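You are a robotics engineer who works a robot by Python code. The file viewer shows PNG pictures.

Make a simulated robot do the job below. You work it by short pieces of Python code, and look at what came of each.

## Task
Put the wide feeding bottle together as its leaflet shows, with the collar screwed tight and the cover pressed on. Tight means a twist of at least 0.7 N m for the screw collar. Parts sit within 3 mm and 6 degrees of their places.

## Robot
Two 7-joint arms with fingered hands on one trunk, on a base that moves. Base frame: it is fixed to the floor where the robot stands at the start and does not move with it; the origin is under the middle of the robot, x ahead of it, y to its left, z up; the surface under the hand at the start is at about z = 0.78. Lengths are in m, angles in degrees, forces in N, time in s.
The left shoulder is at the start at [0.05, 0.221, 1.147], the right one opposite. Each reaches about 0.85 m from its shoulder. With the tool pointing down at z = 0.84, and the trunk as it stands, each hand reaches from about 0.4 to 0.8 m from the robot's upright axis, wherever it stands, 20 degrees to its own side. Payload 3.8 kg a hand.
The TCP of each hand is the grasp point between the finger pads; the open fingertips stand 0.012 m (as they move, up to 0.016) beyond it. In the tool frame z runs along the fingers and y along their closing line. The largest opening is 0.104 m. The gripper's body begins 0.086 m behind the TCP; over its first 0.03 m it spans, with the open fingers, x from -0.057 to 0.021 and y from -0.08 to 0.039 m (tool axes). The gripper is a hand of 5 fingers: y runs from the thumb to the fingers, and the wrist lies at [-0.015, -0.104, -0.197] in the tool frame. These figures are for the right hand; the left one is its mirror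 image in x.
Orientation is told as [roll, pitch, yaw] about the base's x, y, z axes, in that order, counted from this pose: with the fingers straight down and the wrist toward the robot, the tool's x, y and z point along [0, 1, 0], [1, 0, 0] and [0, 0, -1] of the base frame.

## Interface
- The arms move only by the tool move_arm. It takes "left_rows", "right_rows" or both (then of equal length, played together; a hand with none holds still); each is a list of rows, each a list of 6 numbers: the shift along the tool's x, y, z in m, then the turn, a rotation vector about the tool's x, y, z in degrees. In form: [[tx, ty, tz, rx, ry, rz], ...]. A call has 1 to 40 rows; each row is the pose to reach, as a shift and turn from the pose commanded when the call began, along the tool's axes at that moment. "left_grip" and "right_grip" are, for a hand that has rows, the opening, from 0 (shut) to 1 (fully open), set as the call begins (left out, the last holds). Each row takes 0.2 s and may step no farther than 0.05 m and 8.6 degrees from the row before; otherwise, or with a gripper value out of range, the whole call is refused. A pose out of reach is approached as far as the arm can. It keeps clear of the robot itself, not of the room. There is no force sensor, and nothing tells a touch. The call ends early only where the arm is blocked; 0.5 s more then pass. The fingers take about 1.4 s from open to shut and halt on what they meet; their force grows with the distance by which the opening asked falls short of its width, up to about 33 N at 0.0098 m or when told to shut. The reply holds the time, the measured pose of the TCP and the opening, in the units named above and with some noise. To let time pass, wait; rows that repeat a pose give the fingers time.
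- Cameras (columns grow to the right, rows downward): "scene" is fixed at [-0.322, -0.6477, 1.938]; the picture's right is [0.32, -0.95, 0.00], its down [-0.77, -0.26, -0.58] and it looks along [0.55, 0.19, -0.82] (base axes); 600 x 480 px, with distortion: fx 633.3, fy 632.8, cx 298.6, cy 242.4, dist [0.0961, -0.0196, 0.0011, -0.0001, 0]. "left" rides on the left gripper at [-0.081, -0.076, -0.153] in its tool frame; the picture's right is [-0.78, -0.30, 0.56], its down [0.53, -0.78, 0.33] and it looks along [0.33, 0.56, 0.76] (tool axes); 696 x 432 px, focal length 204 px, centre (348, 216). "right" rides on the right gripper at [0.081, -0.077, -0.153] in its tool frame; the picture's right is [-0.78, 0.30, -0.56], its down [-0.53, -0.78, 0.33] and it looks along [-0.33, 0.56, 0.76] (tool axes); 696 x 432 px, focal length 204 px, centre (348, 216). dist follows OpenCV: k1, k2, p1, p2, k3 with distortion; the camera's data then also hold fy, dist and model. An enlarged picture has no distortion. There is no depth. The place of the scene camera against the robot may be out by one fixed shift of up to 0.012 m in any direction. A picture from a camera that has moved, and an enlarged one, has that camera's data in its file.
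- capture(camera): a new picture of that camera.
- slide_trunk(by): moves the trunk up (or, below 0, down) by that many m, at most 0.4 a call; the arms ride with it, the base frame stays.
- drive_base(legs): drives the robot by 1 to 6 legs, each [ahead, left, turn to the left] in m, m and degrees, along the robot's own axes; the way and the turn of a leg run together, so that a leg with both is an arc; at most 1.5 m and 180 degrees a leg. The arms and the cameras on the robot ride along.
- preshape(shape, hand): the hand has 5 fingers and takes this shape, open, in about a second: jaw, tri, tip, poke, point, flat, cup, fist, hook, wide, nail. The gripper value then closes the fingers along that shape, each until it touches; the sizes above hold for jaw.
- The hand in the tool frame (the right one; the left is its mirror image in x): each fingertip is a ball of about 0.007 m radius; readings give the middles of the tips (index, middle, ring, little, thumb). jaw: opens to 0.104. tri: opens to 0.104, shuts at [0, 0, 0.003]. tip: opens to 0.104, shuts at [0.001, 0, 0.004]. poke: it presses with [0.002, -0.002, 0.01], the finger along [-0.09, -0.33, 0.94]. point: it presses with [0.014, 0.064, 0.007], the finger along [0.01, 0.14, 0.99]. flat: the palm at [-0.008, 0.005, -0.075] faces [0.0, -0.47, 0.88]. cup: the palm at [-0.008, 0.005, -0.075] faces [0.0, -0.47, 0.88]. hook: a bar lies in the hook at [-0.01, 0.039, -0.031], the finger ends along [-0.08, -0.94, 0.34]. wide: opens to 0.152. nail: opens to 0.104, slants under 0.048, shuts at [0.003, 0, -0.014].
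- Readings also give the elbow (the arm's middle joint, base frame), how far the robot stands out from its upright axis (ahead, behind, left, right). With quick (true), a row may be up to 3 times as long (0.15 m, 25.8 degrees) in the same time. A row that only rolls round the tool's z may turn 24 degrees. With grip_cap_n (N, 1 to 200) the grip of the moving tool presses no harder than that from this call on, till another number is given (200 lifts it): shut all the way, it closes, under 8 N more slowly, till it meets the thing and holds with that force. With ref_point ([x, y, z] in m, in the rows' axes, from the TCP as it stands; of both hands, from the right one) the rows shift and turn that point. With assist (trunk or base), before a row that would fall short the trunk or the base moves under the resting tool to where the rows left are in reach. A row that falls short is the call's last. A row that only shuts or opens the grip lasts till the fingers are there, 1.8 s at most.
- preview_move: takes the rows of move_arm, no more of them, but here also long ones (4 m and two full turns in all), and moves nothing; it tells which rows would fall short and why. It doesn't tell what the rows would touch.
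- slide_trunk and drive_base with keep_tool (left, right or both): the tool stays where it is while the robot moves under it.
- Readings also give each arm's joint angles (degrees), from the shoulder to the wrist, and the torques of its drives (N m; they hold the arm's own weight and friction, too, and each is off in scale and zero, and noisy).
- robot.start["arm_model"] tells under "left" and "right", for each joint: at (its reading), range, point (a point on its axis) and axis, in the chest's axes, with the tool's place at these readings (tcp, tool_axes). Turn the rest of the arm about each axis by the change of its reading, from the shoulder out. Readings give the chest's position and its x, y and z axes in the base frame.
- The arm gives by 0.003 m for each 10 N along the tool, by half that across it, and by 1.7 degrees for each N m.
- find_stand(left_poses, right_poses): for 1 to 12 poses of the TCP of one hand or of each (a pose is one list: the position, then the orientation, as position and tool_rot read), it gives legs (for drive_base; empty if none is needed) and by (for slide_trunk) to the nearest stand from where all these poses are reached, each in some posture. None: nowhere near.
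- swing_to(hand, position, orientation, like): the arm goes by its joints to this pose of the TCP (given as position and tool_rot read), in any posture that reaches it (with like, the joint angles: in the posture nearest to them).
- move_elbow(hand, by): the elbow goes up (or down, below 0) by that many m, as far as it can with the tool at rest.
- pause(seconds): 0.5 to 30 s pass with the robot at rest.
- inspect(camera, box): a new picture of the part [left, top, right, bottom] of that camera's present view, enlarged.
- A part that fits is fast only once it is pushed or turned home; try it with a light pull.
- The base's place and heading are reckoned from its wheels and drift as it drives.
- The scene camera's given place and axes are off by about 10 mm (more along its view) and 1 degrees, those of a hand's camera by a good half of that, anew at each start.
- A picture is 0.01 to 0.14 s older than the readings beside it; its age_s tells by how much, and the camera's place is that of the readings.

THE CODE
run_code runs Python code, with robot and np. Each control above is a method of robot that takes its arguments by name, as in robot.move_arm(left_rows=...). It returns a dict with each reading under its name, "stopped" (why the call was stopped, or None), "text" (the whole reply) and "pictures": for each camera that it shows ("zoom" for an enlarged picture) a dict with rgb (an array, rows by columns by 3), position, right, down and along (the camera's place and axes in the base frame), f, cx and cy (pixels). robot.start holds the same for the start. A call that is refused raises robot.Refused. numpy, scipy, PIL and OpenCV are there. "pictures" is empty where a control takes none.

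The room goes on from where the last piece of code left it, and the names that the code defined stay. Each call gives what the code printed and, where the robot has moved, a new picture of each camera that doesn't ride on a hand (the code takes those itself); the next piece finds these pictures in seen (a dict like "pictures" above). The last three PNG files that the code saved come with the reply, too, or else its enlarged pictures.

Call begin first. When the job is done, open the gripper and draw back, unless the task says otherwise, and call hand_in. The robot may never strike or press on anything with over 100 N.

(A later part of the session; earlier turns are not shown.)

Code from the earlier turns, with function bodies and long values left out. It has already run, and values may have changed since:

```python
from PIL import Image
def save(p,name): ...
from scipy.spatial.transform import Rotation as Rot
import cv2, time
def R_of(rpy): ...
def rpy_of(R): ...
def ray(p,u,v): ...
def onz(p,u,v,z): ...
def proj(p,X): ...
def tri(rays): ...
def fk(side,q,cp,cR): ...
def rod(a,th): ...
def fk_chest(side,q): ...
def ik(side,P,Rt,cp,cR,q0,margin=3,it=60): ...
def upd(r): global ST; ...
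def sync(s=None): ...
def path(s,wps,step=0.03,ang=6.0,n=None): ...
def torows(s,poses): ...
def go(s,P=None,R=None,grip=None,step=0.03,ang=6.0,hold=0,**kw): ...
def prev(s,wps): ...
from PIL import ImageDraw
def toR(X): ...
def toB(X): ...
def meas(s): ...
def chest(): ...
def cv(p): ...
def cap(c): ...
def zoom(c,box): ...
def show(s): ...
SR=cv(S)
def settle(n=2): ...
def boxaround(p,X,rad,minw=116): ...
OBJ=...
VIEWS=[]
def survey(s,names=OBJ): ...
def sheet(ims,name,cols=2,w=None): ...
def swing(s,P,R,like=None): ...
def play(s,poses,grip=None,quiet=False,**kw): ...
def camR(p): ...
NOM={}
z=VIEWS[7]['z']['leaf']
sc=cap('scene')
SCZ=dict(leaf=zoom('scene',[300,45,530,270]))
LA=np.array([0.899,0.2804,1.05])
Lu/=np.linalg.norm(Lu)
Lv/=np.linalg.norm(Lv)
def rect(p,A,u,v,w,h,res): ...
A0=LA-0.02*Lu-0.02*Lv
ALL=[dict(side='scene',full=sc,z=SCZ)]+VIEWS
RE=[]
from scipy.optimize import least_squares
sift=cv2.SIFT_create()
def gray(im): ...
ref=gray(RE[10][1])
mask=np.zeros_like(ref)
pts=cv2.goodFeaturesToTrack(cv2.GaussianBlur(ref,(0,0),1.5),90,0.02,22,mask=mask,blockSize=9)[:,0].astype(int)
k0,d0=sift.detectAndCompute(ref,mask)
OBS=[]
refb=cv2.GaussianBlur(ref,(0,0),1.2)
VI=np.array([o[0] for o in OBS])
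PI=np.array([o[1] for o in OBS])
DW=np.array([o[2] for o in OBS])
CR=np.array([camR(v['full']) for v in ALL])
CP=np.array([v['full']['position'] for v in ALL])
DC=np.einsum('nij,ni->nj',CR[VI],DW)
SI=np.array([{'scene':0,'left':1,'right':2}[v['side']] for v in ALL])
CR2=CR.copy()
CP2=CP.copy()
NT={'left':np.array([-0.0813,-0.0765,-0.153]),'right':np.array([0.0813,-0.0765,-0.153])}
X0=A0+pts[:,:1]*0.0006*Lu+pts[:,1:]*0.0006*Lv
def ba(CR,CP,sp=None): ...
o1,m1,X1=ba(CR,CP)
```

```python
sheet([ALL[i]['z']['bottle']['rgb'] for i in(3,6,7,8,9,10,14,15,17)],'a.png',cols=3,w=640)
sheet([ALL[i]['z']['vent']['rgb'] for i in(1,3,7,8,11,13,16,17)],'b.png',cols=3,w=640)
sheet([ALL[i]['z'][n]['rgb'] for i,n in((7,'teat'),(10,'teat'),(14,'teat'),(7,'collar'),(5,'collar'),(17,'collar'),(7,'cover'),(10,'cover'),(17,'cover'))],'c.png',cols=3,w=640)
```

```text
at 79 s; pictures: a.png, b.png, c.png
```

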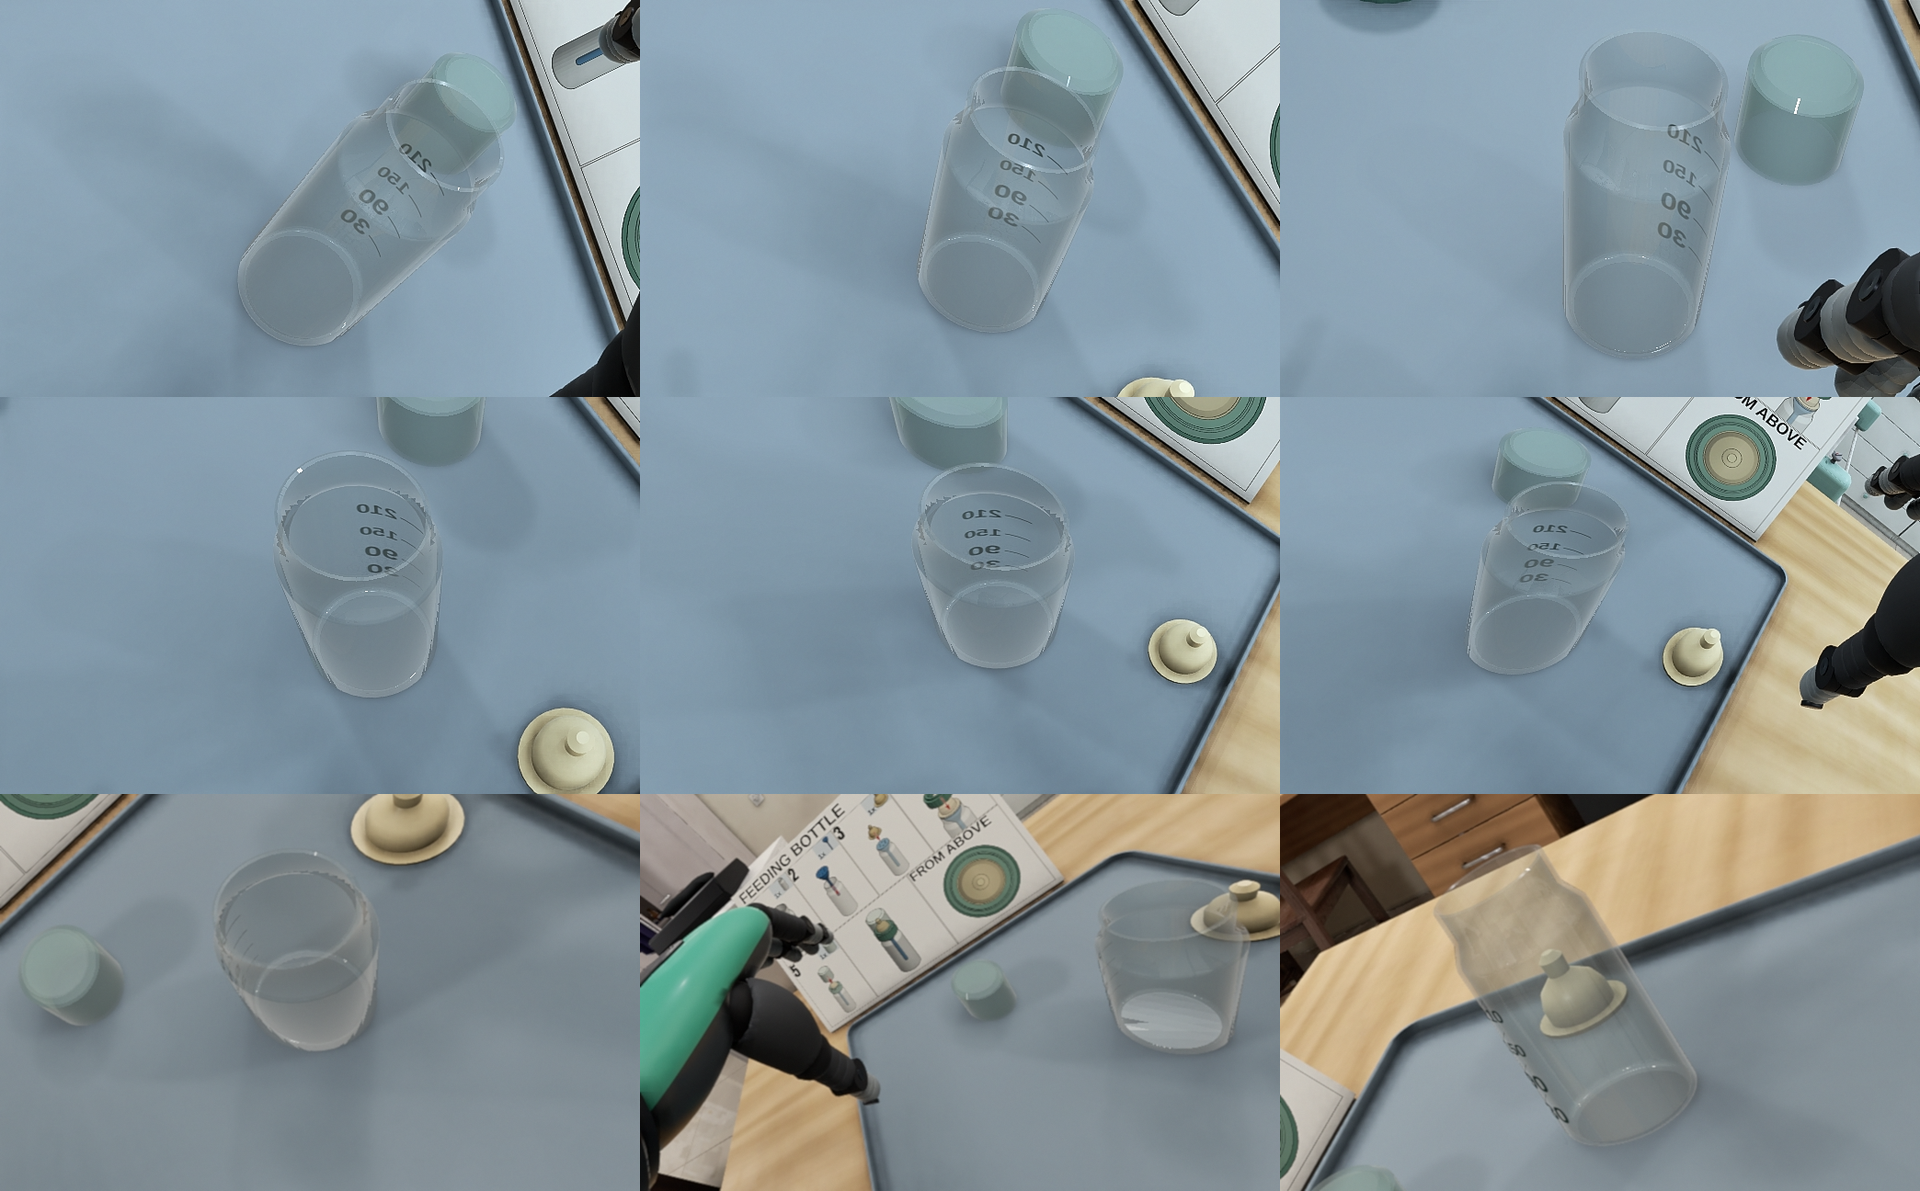

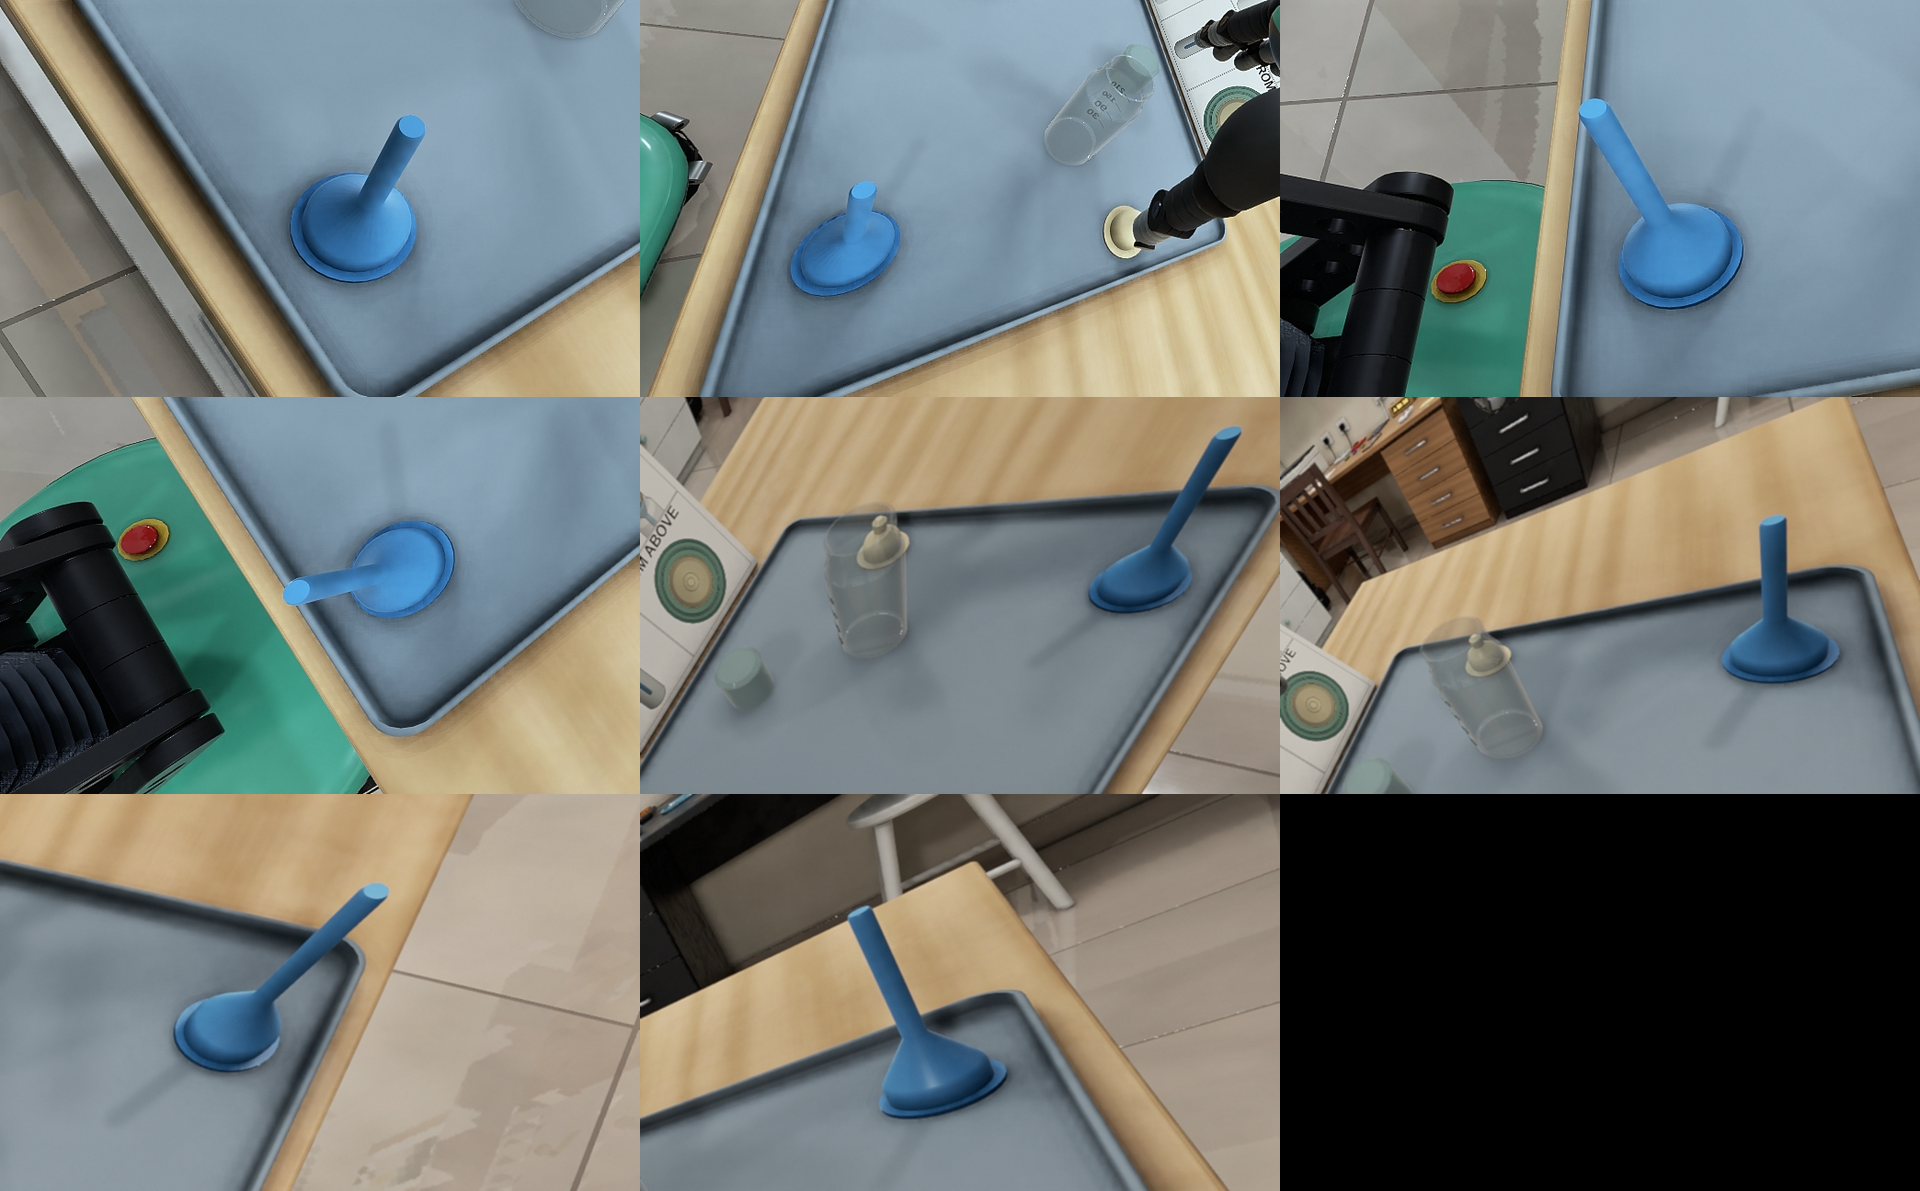

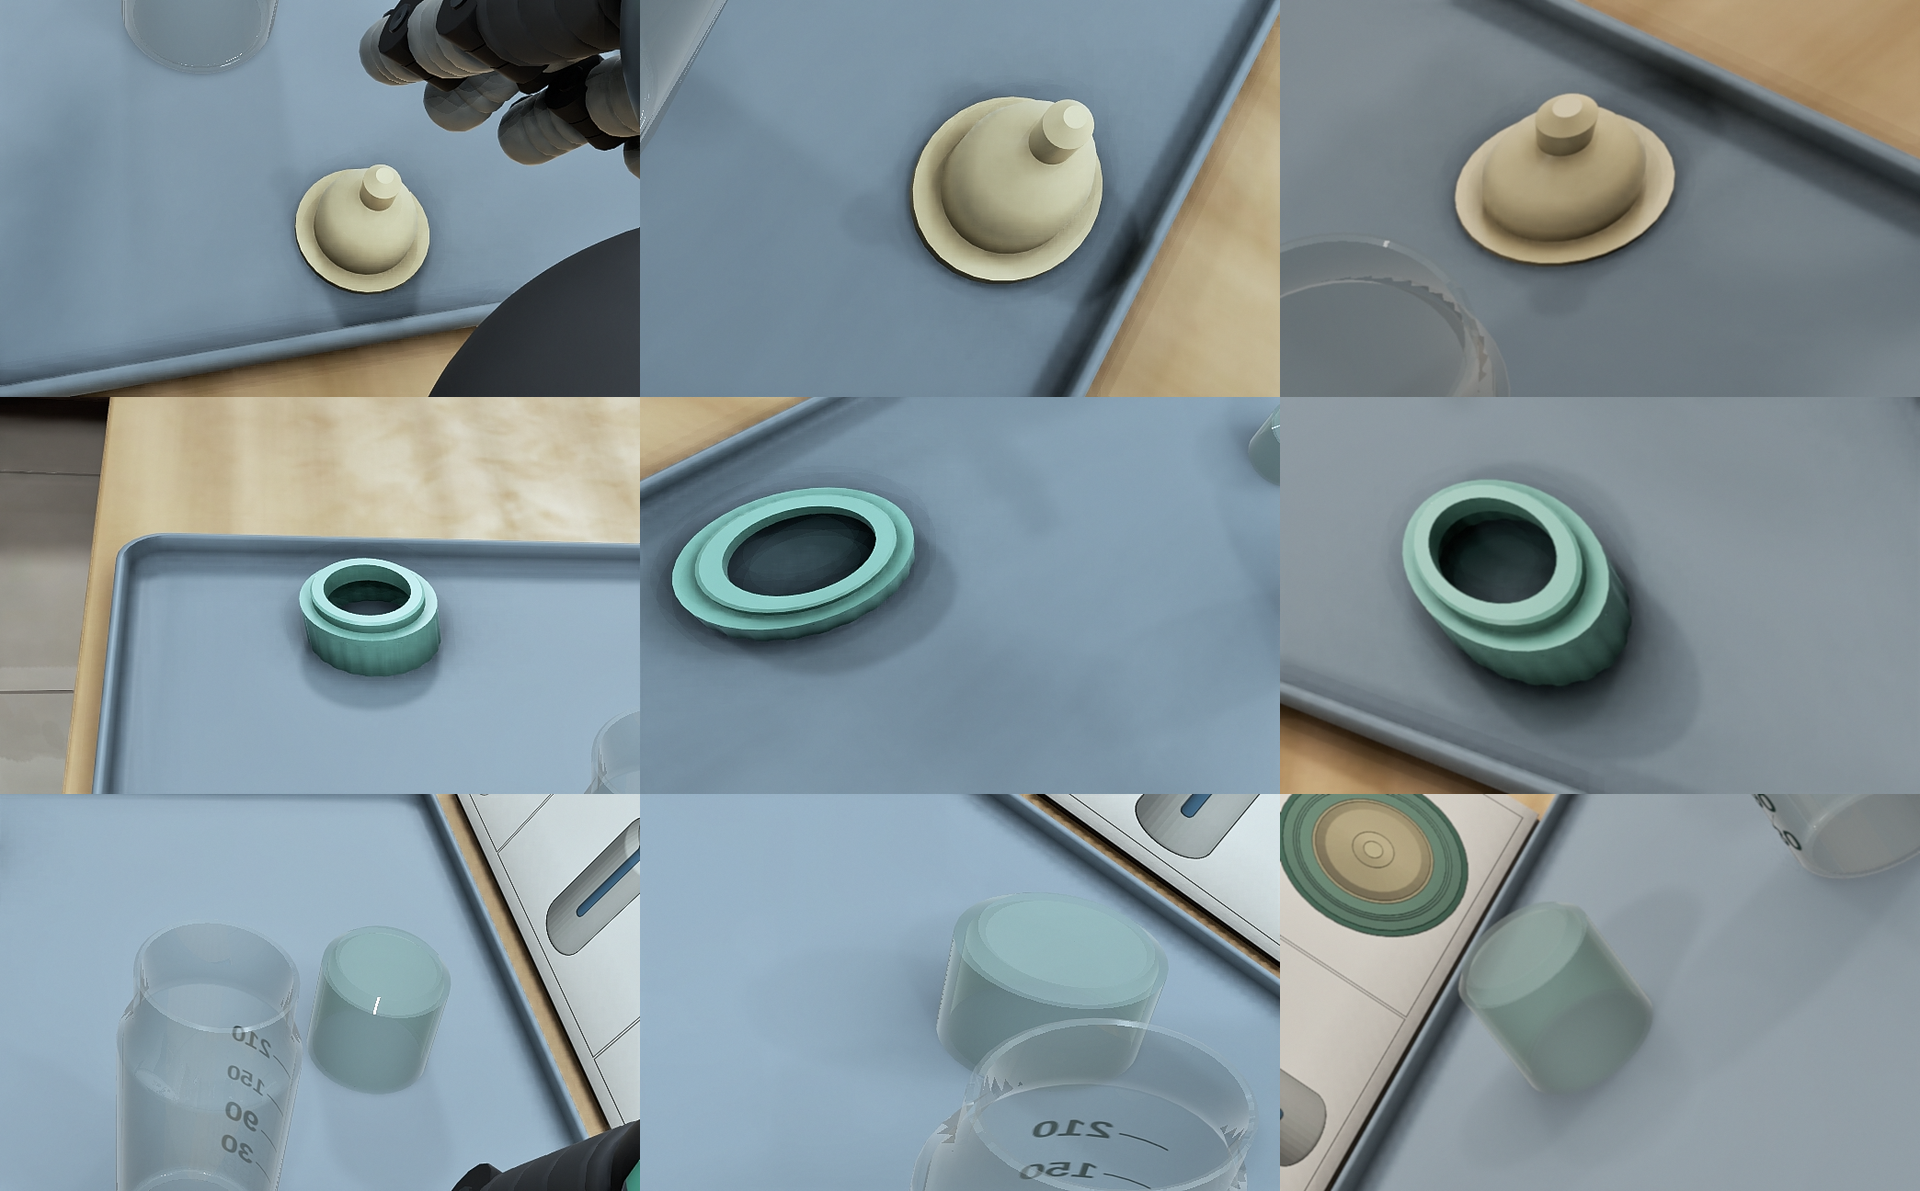

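```python
MOUNT={'scene':m1[0],'left':m1[1],'right':m1[2]}
def corr(p,full,m=None):
    m=MOUNT[p['cam']] if m is None else m;Rc=camR(full);D=Rc@Rot.from_rotvec(m[3:]).as_matrix()@Rc.T
    q=dict(p);q['position']=p['position']+Rc@m[:3]
    for k in('right','down','along'):q[k]=D@p[k]
    return q
def V(i,n): return corr(ALL[i]['z'][n],ALL[i]['full'])
k=696/640
def T3(n,L): X,e=tri([ray(V(i,n),u*k,v*k) for i,u,v in L]);print(n,X,np.round(np.array(e)*1000,1));return X
T3('vent',[(1,411,127),(3,223,190),(7,314,108),(8,296,194),(11,588,36),(13,493,124),(16,376,96),(17,221,117)])
T3('teat',[(7,383,174),(10,434,118),(14,287,103)])
T3('collar',[(7,366,190),(5,160,153),(17,213,152)])
T3('cover',[(7,387,174),(10,422,147),(17,249,155)])
T3('bottle',[(7,373,79),(8,353,118),(3,446,135),(14,295,121)])
T3('bottle',[(7,352,304),(8,371,243),(3,299,286),(17,349,306)])
```

```text
vent [ 0.4224 -0.1392  0.8969] [0.9 1.1 1.6 2.3 1.5 1.7 0.8 3. ]
teat [ 0.6235 -0.1693  0.8315] [0.5 0.9 0.9]
collar [0.484  0.1658 0.8117] [2.1 1.5 2.7]
cover [0.6727 0.0252 0.8348] [2.  1.8 3.4]
bottle [ 0.5793 -0.0688  0.9152] [1.1 1.9 0.9 3.8]
bottle [ 0.5798 -0.0681  0.7904] [1.  1.5 1.1 1.5]
at 79 s; pictures: none, as the robot has not moved
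```

```python
from scipy.ndimage import map_coordinates, gaussian_filter
def circ(c,r,n=(0,0,1),N=72,a0=0,a1=360):
    n=np.array(n,float);n/=np.linalg.norm(n);u=np.cross([0,1,0] if abs(n[1])<0.9 else [1,0,0],n);u/=np.linalg.norm(u);v=np.cross(n,u)
    a=np.radians(np.linspace(a0,a1,N,endpoint=False));return np.array(c)+r*(np.cos(a)[:,None]*u+np.sin(a)[:,None]*v)
def samp(I,uv): return map_coordinates(I,[uv[...,1],uv[...,0]],order=1,mode='nearest')
def chan(p,kind):
    f=p['rgb'].astype(float)
    return {'gray':f.mean(2),'blue':f[...,2]-f[...,0],'yellow':f[...,0]-f[...,2],'green':f[...,1]-f[...,0]}[kind]
def edges(p,c,r,kind,sign,search=14,fine=3,n=(0,0,1),N=60,thr=1.0):
    I=gaussian_filter(chan(p,kind),0.8);uv=proj(p,circ(c,r,n,N));t=np.roll(uv,-1,0)-np.roll(uv,1,0);nn=np.c_[t[:,1],-t[:,0]];nn/=np.linalg.norm(nn,axis=1)[:,None]
    if ((uv-uv.mean(0))*nn).sum()<0: nn=-nn
    def g(q): return sign*(samp(I,q+nn)-samp(I,q-nn))/2   # outward gradient
    sh=np.array([(x,y) for x in np.arange(-search,search+.1,1) for y in np.arange(-search,search+.1,1)])
    G=g(uv[None]+sh[:,None]);sc=(np.sign(G)*np.sqrt(np.abs(G))).mean(1);uv=uv+sh[sc.argmax()]
    ss=np.arange(-fine,fine+.01,0.25);G=np.array([g(uv+s*nn) for s in ss]);j=G.argmax(0);gm=G.max(0)
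    H,W=I.shape;e=uv+ss[j][:,None]*nn
    ok=(j>0)&(j<len(ss)-1)&(gm>max(thr,0.35*np.median(gm)))&(e[:,0]>3)&(e[:,0]<W-4)&(e[:,1]>3)&(e[:,1]<H-4)
    return e[ok],sc.max()
def draw(p,circles=(),pts=(),crop=None,col='red',scale=1):
    im=Image.fromarray(p['rgb']);
    if scale!=1: im=im.resize((int(im.width*scale),int(im.height*scale)),Image.LANCZOS)
    d=ImageDraw.Draw(im)
    for C in circles:
        for u,v in (proj(p,C)+0.5)*scale-0.5: d.rectangle([u-.5,v-.5,u+.5,v+.5],fill=col)
    for u,v in pts: u=(u+.5)*scale-.5;v=(v+.5)*scale-.5;d.rectangle([u-.6,v-.6,u+.6,v+.6],fill='yellow')
    if crop is not None:
        uv=proj(p,crop[0])[0]*scale;h=crop[1]*scale*p['f']/((np.array(crop[0])-p['position'])@p['along'])
        im=im.crop((int(uv[0]-h),int(uv[1]-h),int(uv[0]+h),int(uv[1]+h)))
    return im
CIR={'collar':([0.484,0.166,0.8117],0.0185,'gray',1),'teat':([0.6235,-0.1693,0.791],0.0255,'yellow',-1),'vent':([0.4224,-0.1392,0.790],0.0255,'blue',-1)}
ED={};ims=[]
for n,(c,r,kind,sg) in CIR.items():
    for i,v in enumerate(ALL):
        if n in v['z']:
            p=V(i,n);e,s_=edges(p,c,r,kind,sg,search=20);ED[n,i]=e
            im=draw(p,[circ(c,r)],e,crop=(c,0.045)).resize((240,240));ImageDraw.Draw(im).text((3,3),f'{n}{i} {len(e)} {s_:.1f}',fill='white');ims.append(im)
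sheet(ims,'a.png',cols=8)
```

```text
at 79 s; pictures: a.png
```

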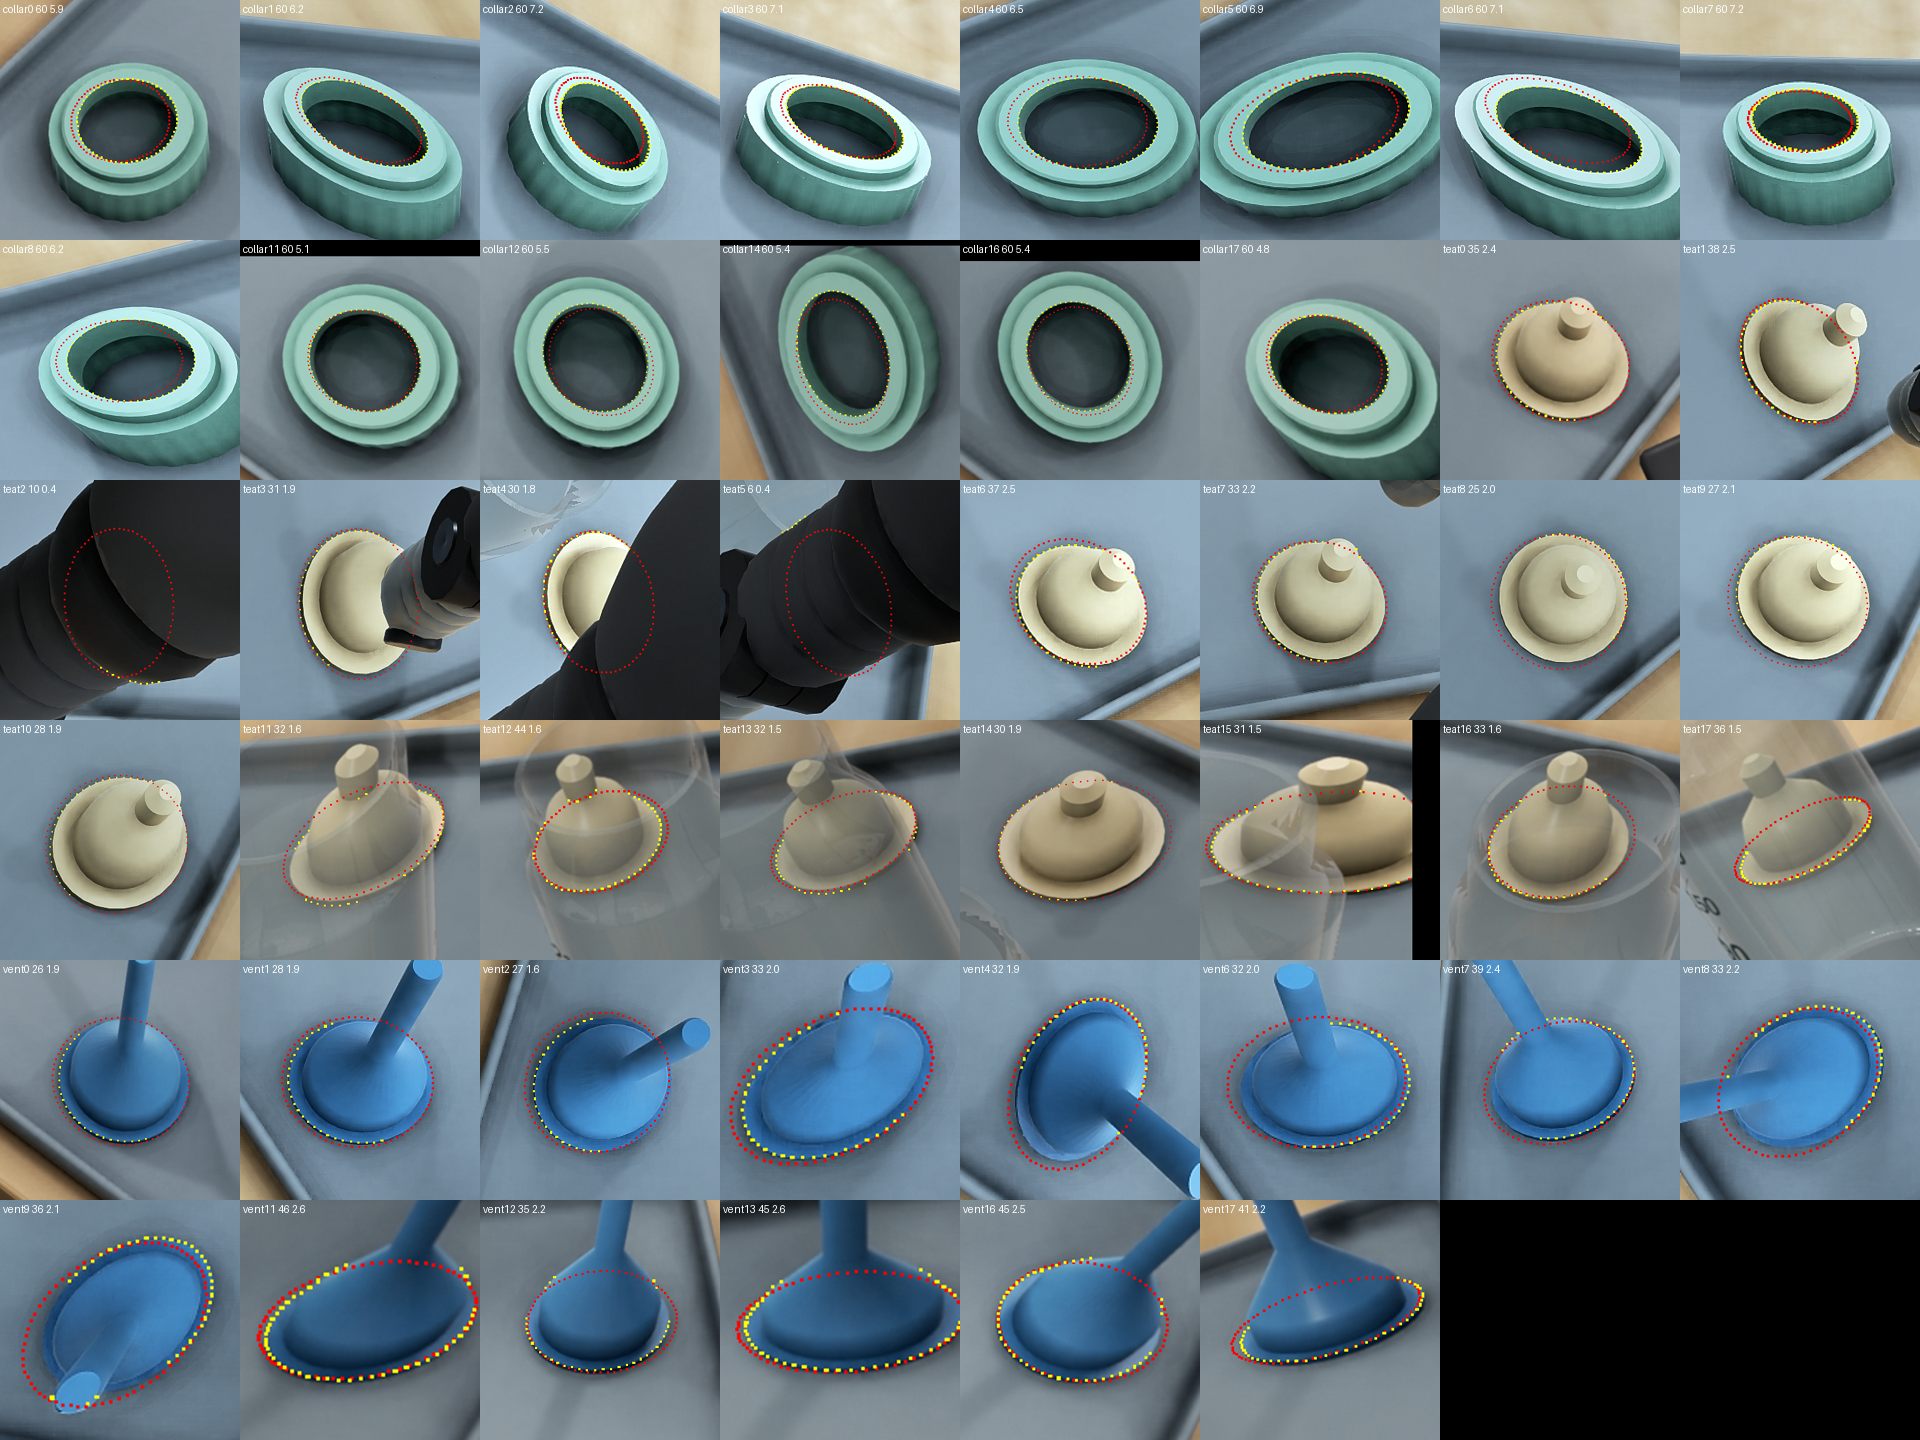

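```python
def cres(p,e,c,r,n=(0,0,1)):
    # image distance of edge pts to projected circle, in m at the circle's depth
    uv=proj(p,circ(c,r,n,360));d=e[:,None]-uv[None];j=(d**2).sum(2).argmin(1)
    t=uv[(j+1)%360]-uv[j-1];t/=np.linalg.norm(t,axis=1)[:,None];dd=e-uv[j]
    return (dd[:,0]*t[:,1]-dd[:,1]*t[:,0])*((np.array(c)-p['position'])@p['along'])/p['f']
def fit1(p,e,c,r,n=(0,0,1),free_r=True):
    c=np.array(c,float);w=c-p['position'];w/=np.linalg.norm(w);u=np.cross(w,[0.3,0.5,0.1]);u/=np.linalg.norm(u);v=np.cross(w,u)
    o=least_squares(lambda x:np.r_[cres(p,e,c+x[0]*u+x[1]*v,r+x[2]*free_r,n)*1000,x[2]*100],[0,0,0],loss='soft_l1',f_scale=0.15,x_scale=1e-3,diff_step=None)
    return c+o.x[0]*u+o.x[1]*v,r+o.x[2],np.median(np.abs(o.fun))
CIR={'collar':([0.484,0.166,0.8117],0.0187,'gray',1,range(18)),'teat':([0.6235,-0.1693,0.791],0.0243,'gray',-1,[0,1,6,7,8,9,10,14]),'vent':([0.4224,-0.1392,0.790],0.0238,'blue',-1,[0,1,2,3,4,6,7,8,9,11,12,13,16,17]),'venttip':([0.4224,-0.1392,0.8969],0.0042,'gray',-1,[0,1,2,3,4,6,7,8,9,11,12,13,16,17])}
EX=[];ims=[]
for ci,(n,(c,r,kind,sg,idx)) in enumerate(CIR.items()):
    zn='vent' if n=='venttip' else n
    for i in idx:
        if zn in ALL[i]['z']:
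            p=V(i,zn);e,s_=edges(p,c,r,kind,sg,search=16)
            if len(e)<20: continue
            c1,r1,q=fit1(p,e,c,r);e,s_=edges(p,c1,r1,kind,sg,search=1,fine=2);c1,r1,q=fit1(p,e,c1,r1)
            uv=proj(p,c1)[0];EX.append((i,ci,ray(ALL[i]['z'][zn],*uv)[1],r1,q))
            im=draw(p,[circ(c1,r1)],crop=(c1,r*2.2)).resize((190,190));ImageDraw.Draw(im).text((3,3),f'{n}{i} {len(e)} {r1*1000:.1f} {q:.2f}',fill='white');ims.append(im)
sheet(ims,'a.png',cols=10)
```

```text
at 79 s; pictures: a.png
```

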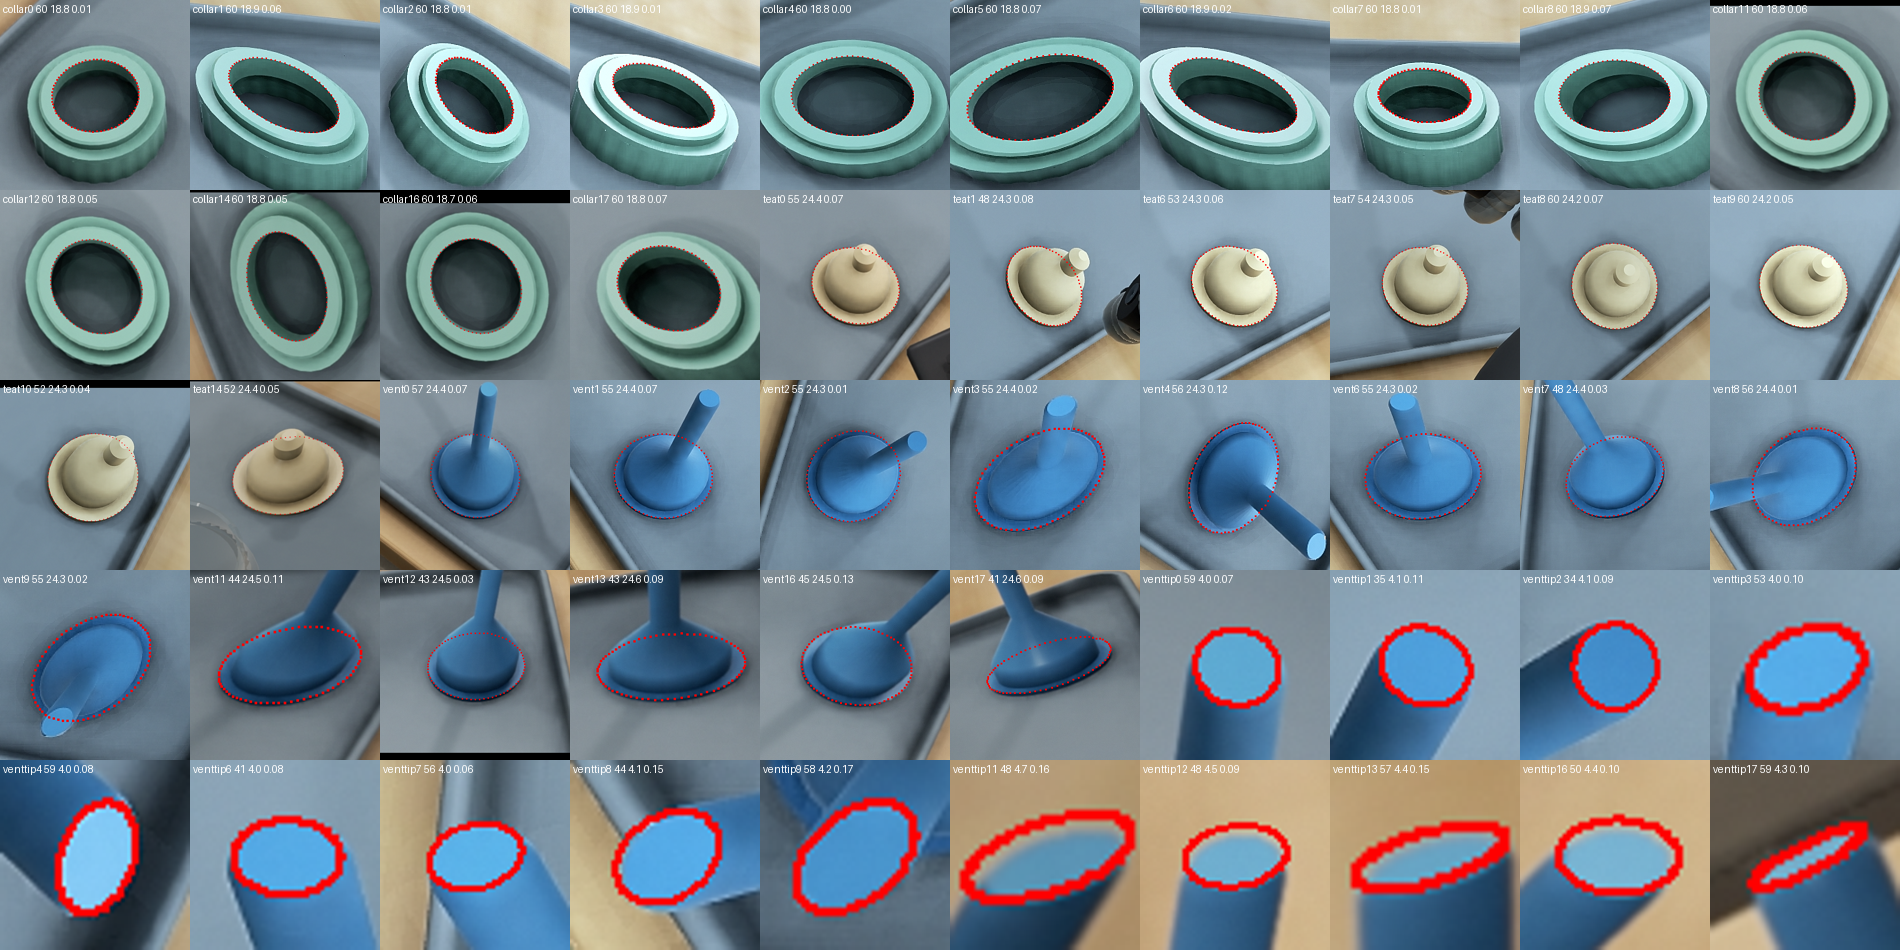

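```python
nL=len(pts)
X0=np.r_[A0+pts[:,:1]*0.0006*Lu+pts[:,1:]*0.0006*Lv,[c[0] for c in CIR.values()]]
OB2=OBS+[(i,nL+ci,d) for i,ci,d,r1,q in EX for _ in range(6)]
VI=np.array([o[0] for o in OB2]);PI=np.array([o[1] for o in OB2]);DW=np.array([o[2] for o in OB2]);DC=np.einsum('nij,ni->nj',CR[VI],DW)
sp=(0.0007,np.radians(0.1))
for nm,(a,b) in dict(cam=(CR,CP),tcp=(CR2,CP2)).items():
    o,m,X=ba(a,b,sp);e=o.x[18+3*len(X0):].reshape(-1,6);print(nm,'view noise mm',e[1:,:3].std(0)*1000,'deg',np.degrees(e[1:,3:].std(0)));print(X[nL:])
    print(np.c_[e[:,:3]*1000,np.degrees(e[:,3:])].round(2))
    C=np.linalg.inv(o.jac.T@o.jac);print('sd',np.sqrt(np.diag(C))[:18].reshape(3,6)*[1000,1000,1000,57,57,57])
    globals()['BA_'+nm]=(o,m,X,e)
```

```text
rms mm 0.11519492197320597 [0.11, 0.08, 0.09, 0.09, 0.17, 0.08, 0.07, 0.08, 0.09, 0.15, 0.09, 0.17, 0.1, 0.13, 0.17, 0.14, 0.13, 0.1]
[[10.684   2.1424  7.7556  0.5859  0.4471  0.8368]
 [ 0.2988 -4.0786 -2.3935 -0.4842 -0.0721 -0.5559]
 [ 3.6827 -1.0533 -0.6062 -0.0248 -0.2607  0.3593]]
cam view noise mm [0.6147 0.4834 0.5048] deg [0.0482 0.0469 0.0424]
[[ 0.4838  0.1652  0.8084]
 [ 0.6241 -0.1698  0.7869]
 [ 0.4221 -0.1402  0.7867]
 [ 0.4222 -0.1403  0.8952]]
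[[ 0.04 -0.03 -0.04  0.   -0.   -0.01]
 [-0.02 -0.6  -0.06  0.   -0.04 -0.03]
 [-1.06  1.02 -0.17  0.02  0.07  0.03]
 [ 0.   -0.03 -0.41 -0.02  0.04  0.06]
 [ 0.29  0.48 -0.34  0.01  0.    0.01]
 [-0.42 -0.38  0.45  0.01 -0.01  0.11]
 [ 0.54  1.09  0.99 -0.   -0.02 -0.02]
 [ 0.84 -0.73 -0.63 -0.06 -0.06  0.02]
 [-0.11 -0.13 -0.42 -0.09 -0.03  0.04]
 [-0.96 -0.03  0.32  0.04  0.01 -0.08]
 [ 0.1  -0.01 -0.39  0.05 -0.04 -0.06]
 [ 1.   -0.21  0.45 -0.07  0.04 -0.01]
 [-0.68 -0.12  0.13 -0.03  0.06  0.  ]
 [ 0.24 -0.01 -0.9   0.01 -0.05  0.03]
 [-0.26 -0.53  0.74  0.07  0.03  0.  ]
 [-0.08  0.31 -0.03  0.07  0.06  0.02]
 [-0.57 -0.07  0.6  -0.07 -0.09  0.02]
 [ 1.09 -0.02 -0.3   0.02  0.04 -0.01]]
code23:10: RuntimeWarning: invalid value encountered in sqrt
  C=np.linalg.inv(o.jac.T@o.jac);print('sd',np.sqrt(np.diag(C))[:18].reshape(3,6)*[1000,1000,1000,57,57,57])
sd [[1.5568 1.5305 1.9709 0.116  0.118  0.1156]
 [0.6415 0.6074 0.643  0.0691 0.0674 0.0636]
 [0.5574 0.5833 0.6454 0.0619 0.0639 0.0617]]

rms mm 0.11472147659684391 [0.11, 0.08, 0.1, 0.09, 0.17, 0.07, 0.07, 0.08, 0.09, 0.15, 0.09, 0.16, 0.1, 0.13, 0.17, 0.14, 0.13, 0.1]
[[ 9.9659  1.1712  9.9555  0.5814  0.4772  0.8624]
 [-0.2378 -2.7958 -1.5342 -0.4608 -0.0517 -0.5373]
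 [ 3.6161 -2.9085 -0.1935 -0.0481 -0.2424  0.3798]]
tcp view noise mm [0.5296 0.4432 0.5386] deg [0.0531 0.0478 0.0578]
[[ 0.4846  0.1658  0.8087]
 [ 0.6245 -0.1688  0.7873]
 [ 0.4228 -0.1391  0.7871]
 [ 0.4228 -0.1392  0.8955]]
[[ 0.05 -0.02 -0.04  0.   -0.   -0.01]
 [-0.69 -0.31  0.07  0.04  0.06  0.08]
 [-0.47 -0.08 -0.72  0.07 -0.03 -0.02]
 [ 0.77 -0.73 -0.36  0.01 -0.07 -0.1 ]
 [ 0.26 -0.3   0.69  0.04 -0.05  0.03]
 [ 0.79 -0.12 -0.79 -0.04 -0.04 -0.  ]
 [ 0.48  0.86  0.85  0.01  0.04  0.1 ]
 [-0.18  0.12  0.04 -0.06  0.06 -0.  ]
 [ 0.06 -0.17 -0.31 -0.02  0.04 -0.05]
 [ 0.34  0.52 -0.35 -0.    0.04 -0.07]
 [-0.99 -0.09  0.66 -0.03 -0.    0.04]
 [-0.41 -0.06 -0.81  0.02 -0.08  0.1 ]
 [ 0.28  0.54 -0.23  0.1  -0.01 -0.05]
 [ 0.21 -0.79 -0.36 -0.13 -0.   -0.  ]
 [ 0.74  0.79  0.46  0.    0.03 -0.03]
 [-0.35 -0.13  0.08  0.    0.04  0.01]
 [-0.62 -0.03  0.32 -0.03 -0.08 -0.01]
 [-0.28  0.01  0.8   0.07  0.04 -0.07]]
sd [[1.5559 1.5302 1.9697 0.1161 0.1181 0.1156]
 [0.6419 0.6073 0.6428 0.0692 0.0675 0.0636]
 [0.5571 0.5835 0.6456 0.0619 0.0639 0.0618]]
at 79 s; pictures: none, as the robot has not moved
```

```python
MC={k:BA_cam[1][i] for i,k in enumerate(('scene','left','right'))};MT={k:BA_tcp[1][i] for i,k in enumerate(('scene','left','right'))}
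def pose_fix(full,T):
    c=full['cam'];Rc=camR(full);R1=Rc@Rot.from_rotvec(MC[c][3:]).as_matrix();P1=full['position']+Rc@MC[c][:3]
    if c=='scene': Rb,Pb=Rc,full['position']
    else: Rb=T[1]@NOM[c][1];Pb=T[0]+T[1]@NT[c]
    R2=Rb@Rot.from_rotvec(MT[c][3:]).as_matrix();P2=Pb+Rb@MT[c][:3]
    return (P1+P2)/2,Rot.from_matrix([R1,R2]).mean().as_matrix()
def apply(p,full,P,R):
    D=R@camR(full).T;q=dict(p);q['position']=P
    for k in('right','down','along'):q[k]=D@p[k]
    return q
VP=[]
for i,v in enumerate(ALL):
    P,R=pose_fix(v['full'],v.get('T'));e=(BA_cam[3][i]+BA_tcp[3][i])/2;VP.append((P+e[:3],Rot.from_rotvec(e[3:]).as_matrix()@R))
def V(i,n): return apply(ALL[i]['z'][n],ALL[i]['full'],*VP[i])
def hough(ps,xy,rs,zs,N=48):
    Hm=np.zeros((len(zs),len(rs)));a=np.linspace(0,2*np.pi,N,endpoint=False)
    for p in ps:
        I=gaussian_filter(p['rgb'].astype(float),(0.7,0.7,0))
        gy,gx=np.gradient(I.mean(2))
        X=np.stack(np.broadcast_arrays(xy[0]+rs[None,:,None]*np.cos(a),xy[1]+rs[None,:,None]*np.sin(a),zs[:,None,None]),-1)
        uv=proj(p,X.reshape(-1,3)).reshape(X.shape[:-1]+(2,));t=np.roll(uv,-1,2)-np.roll(uv,1,2);t/=np.linalg.norm(t,axis=-1,keepdims=True)
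        g=np.abs(samp(gx,uv)*t[...,1]-samp(gy,uv)*t[...,0]);Hm+=np.sqrt(g).mean(2)
    return Hm/len(ps)
from scipy.ndimage import maximum_filter
def peaks(Hm,rs,zs,n=10):
    pk=np.argwhere((Hm==maximum_filter(Hm,7)));pk=sorted(pk,key=lambda q:-Hm[q[0],q[1]])[:n]
    return [(round(rs[j]*1000,1),round(zs[i]*1000,1),round(Hm[i,j],2)) for i,j in pk]
POS=dict(collar=np.array([0.4842,0.1655]),teat=np.array([0.6243,-0.1693]),vent=np.array([0.4225,-0.1397]),bottle=np.array([0.5797,-0.0685]),cover=np.array([0.673,0.025]))
rs=np.arange(0.002,0.036,0.00025)
for n,idx,zr in(('collar',[0,1,2,3,4,6,7,8,11,12,16,17],(0.78,0.815)),('teat',[0,1,6,7,8,9,10,14],(0.78,0.84)),('vent',[0,1,2,3,4,6,7,8,12,16,17],(0.78,0.9))):
    zs=np.arange(*zr,0.00025);Hm=hough([V(i,n) for i in idx],POS[n],rs,zs);print(n,[tuple(map(float,x)) for x in peaks(Hm,rs,zs)])
# bottle, cover: scan the axis as well
from scipy.optimize import minimize
for n,idx,zr,rr_ in(('bottle',[0,1,3,6,7,8,9,10,14],(0.905,0.922),(0.019,0.028)),('cover',[0,6,7,8,9,10,14,16],(0.825,0.84),(0.016,0.028))):
    ps=[V(i,n) for i in idx];zs=np.arange(*zr,0.0004);r2=np.arange(*rr_,0.0004);best=None
    for dx in np.arange(-3,3.1,1):
        for dy in np.arange(-3,3.1,1):
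            Hm=hough(ps,POS[n]+[dx/1000,dy/1000],r2,zs,32)
            if best is None or Hm.max()>best[0]: best=(Hm.max(),dx,dy)
    c0=best
    for dx in c0[1]+np.arange(-.6,.7,.3):
        for dy in c0[2]+np.arange(-.6,.7,.3):
            Hm=hough(ps,POS[n]+[dx/1000,dy/1000],r2,zs,32)
            if Hm.max()>best[0]: best=(Hm.max(),dx,dy)
    POS[n]=POS[n]+np.array(best[1:])/1000;print(n,POS[n],best)
    zs=np.arange(0.78,zr[1],0.00025);r3=rs[rs>0.012];Hm=hough(ps,POS[n],r3,zs);print(n,[tuple(map(float,x)) for x in peaks(Hm,r3,zs,14)])
```

```text
collar [(18.8, 808.5, 6.97), (30.0, 803.5, 5.55), (24.8, 807.5, 4.25), (18.8, 800.7, 3.52), (24.8, 803.5, 3.3), (27.3, 806.0, 2.78), (19.3, 798.0, 2.48), (24.8, 800.7, 2.43), (25.8, 799.2, 2.38), (27.5, 801.0, 2.35)]
teat [(24.5, 787.2, 6.13), (6.5, 822.7, 4.24), (6.0, 812.7, 3.29), (3.0, 826.7, 2.75), (18.0, 787.2, 2.66), (21.3, 793.7, 2.64), (22.0, 792.2, 2.52), (3.0, 807.5, 2.47), (2.0, 805.5, 2.27), (9.0, 818.2, 2.2)]
vent [(4.0, 895.0, 3.64), (24.5, 787.2, 2.87), (20.5, 796.2, 2.52), (24.8, 785.2, 2.5), (20.8, 787.7, 2.05), (21.8, 791.7, 2.02), (25.8, 788.7, 2.0), (5.0, 877.0, 1.95), (5.0, 880.2, 1.93), (5.0, 888.5, 1.91)]
bottle [ 0.5794 -0.0681] (np.float64(2.349917475594203), np.float64(-0.3), np.float64(0.4))
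bottle [(24.0, 912.2, 2.34), (28.8, 787.5, 2.01), (27.0, 782.5, 1.84), (25.0, 786.2, 1.73), (29.0, 883.7, 1.64), (22.0, 915.7, 1.6), (28.0, 885.0, 1.59), (29.3, 885.7, 1.58), (30.0, 792.7, 1.42), (29.8, 806.0, 1.42), (26.5, 888.0, 1.41), (29.3, 803.2, 1.37), (29.3, 812.2, 1.37), (29.5, 824.7, 1.35)]
cover [0.6747 0.026 ] (np.float64(1.8413623018287855), np.float64(1.7), np.float64(1.0))
cover [(28.0, 829.7, 2.03), (25.3, 828.7, 1.76), (23.0, 834.7, 1.65), (27.8, 784.5, 1.57), (21.0, 832.7, 1.51), (26.8, 782.7, 1.49), (25.3, 784.5, 1.24), (27.8, 788.2, 1.22), (26.5, 786.5, 1.2), (27.8, 791.2, 1.12), (28.5, 825.5, 1.07), (28.5, 796.0, 0.99), (25.3, 833.0, 0.97), (27.8, 798.5, 0.96)]
at 79 s; pictures: none, as the robot has not moved
```

```python
def cs(xy,prof,N=60): return [circ([xy[0],xy[1],z],r,N=N) for r,z in prof]
ims=[]
for i in(7,8,17):
    ims.append(draw(V(i,'bottle'),cs(POS['bottle'],[(0.0242,0.9122),(0.0295,0.885),(0.0295,0.788)]),crop=([*POS['bottle'],0.86],0.085),scale=2).resize((640,640)))
ims.append(draw(V(7,'cover'),cs(POS['cover'],[(0.028,0.8297),(0.028,0.7847)]),crop=([*POS['cover'],0.81],0.05),scale=2).resize((640,640)))
ims.append(draw(V(17,'vent'),cs(POS['vent'],[(0.0245,0.787),(0.0207,0.7962),(0.005,0.822),(0.005,0.89)]),crop=([*POS['vent'],0.84],0.08),scale=2).resize((640,640)))
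ims.append(draw(V(17,'teat'),cs(POS['teat'],[(0.0245,0.787),(0.018,0.795),(0.006,0.8127),(0.0065,0.8227)]),crop=([*POS['teat'],0.80],0.05),scale=2).resize((640,640)))
sheet(ims,'a.png',cols=3)
zs=np.arange(0.89,0.92,0.0002);r3=np.arange(0.018,0.03,0.0002);Hm=hough([V(i,'bottle') for i in[0,3,6,7,8,9,10]],POS['bottle'],r3,zs);print([tuple(map(float,x)) for x in peaks(Hm,r3,zs,8)])
```

```text
[(24.0, 912.4, 2.45), (25.0, 890.6, 1.41), (26.4, 890.0, 1.35), (20.2, 906.4, 1.28), (24.0, 894.4, 1.26), (18.4, 903.8, 1.26), (19.6, 902.6, 1.24), (21.2, 905.6, 1.23)]
at 79 s; pictures: a.png
```

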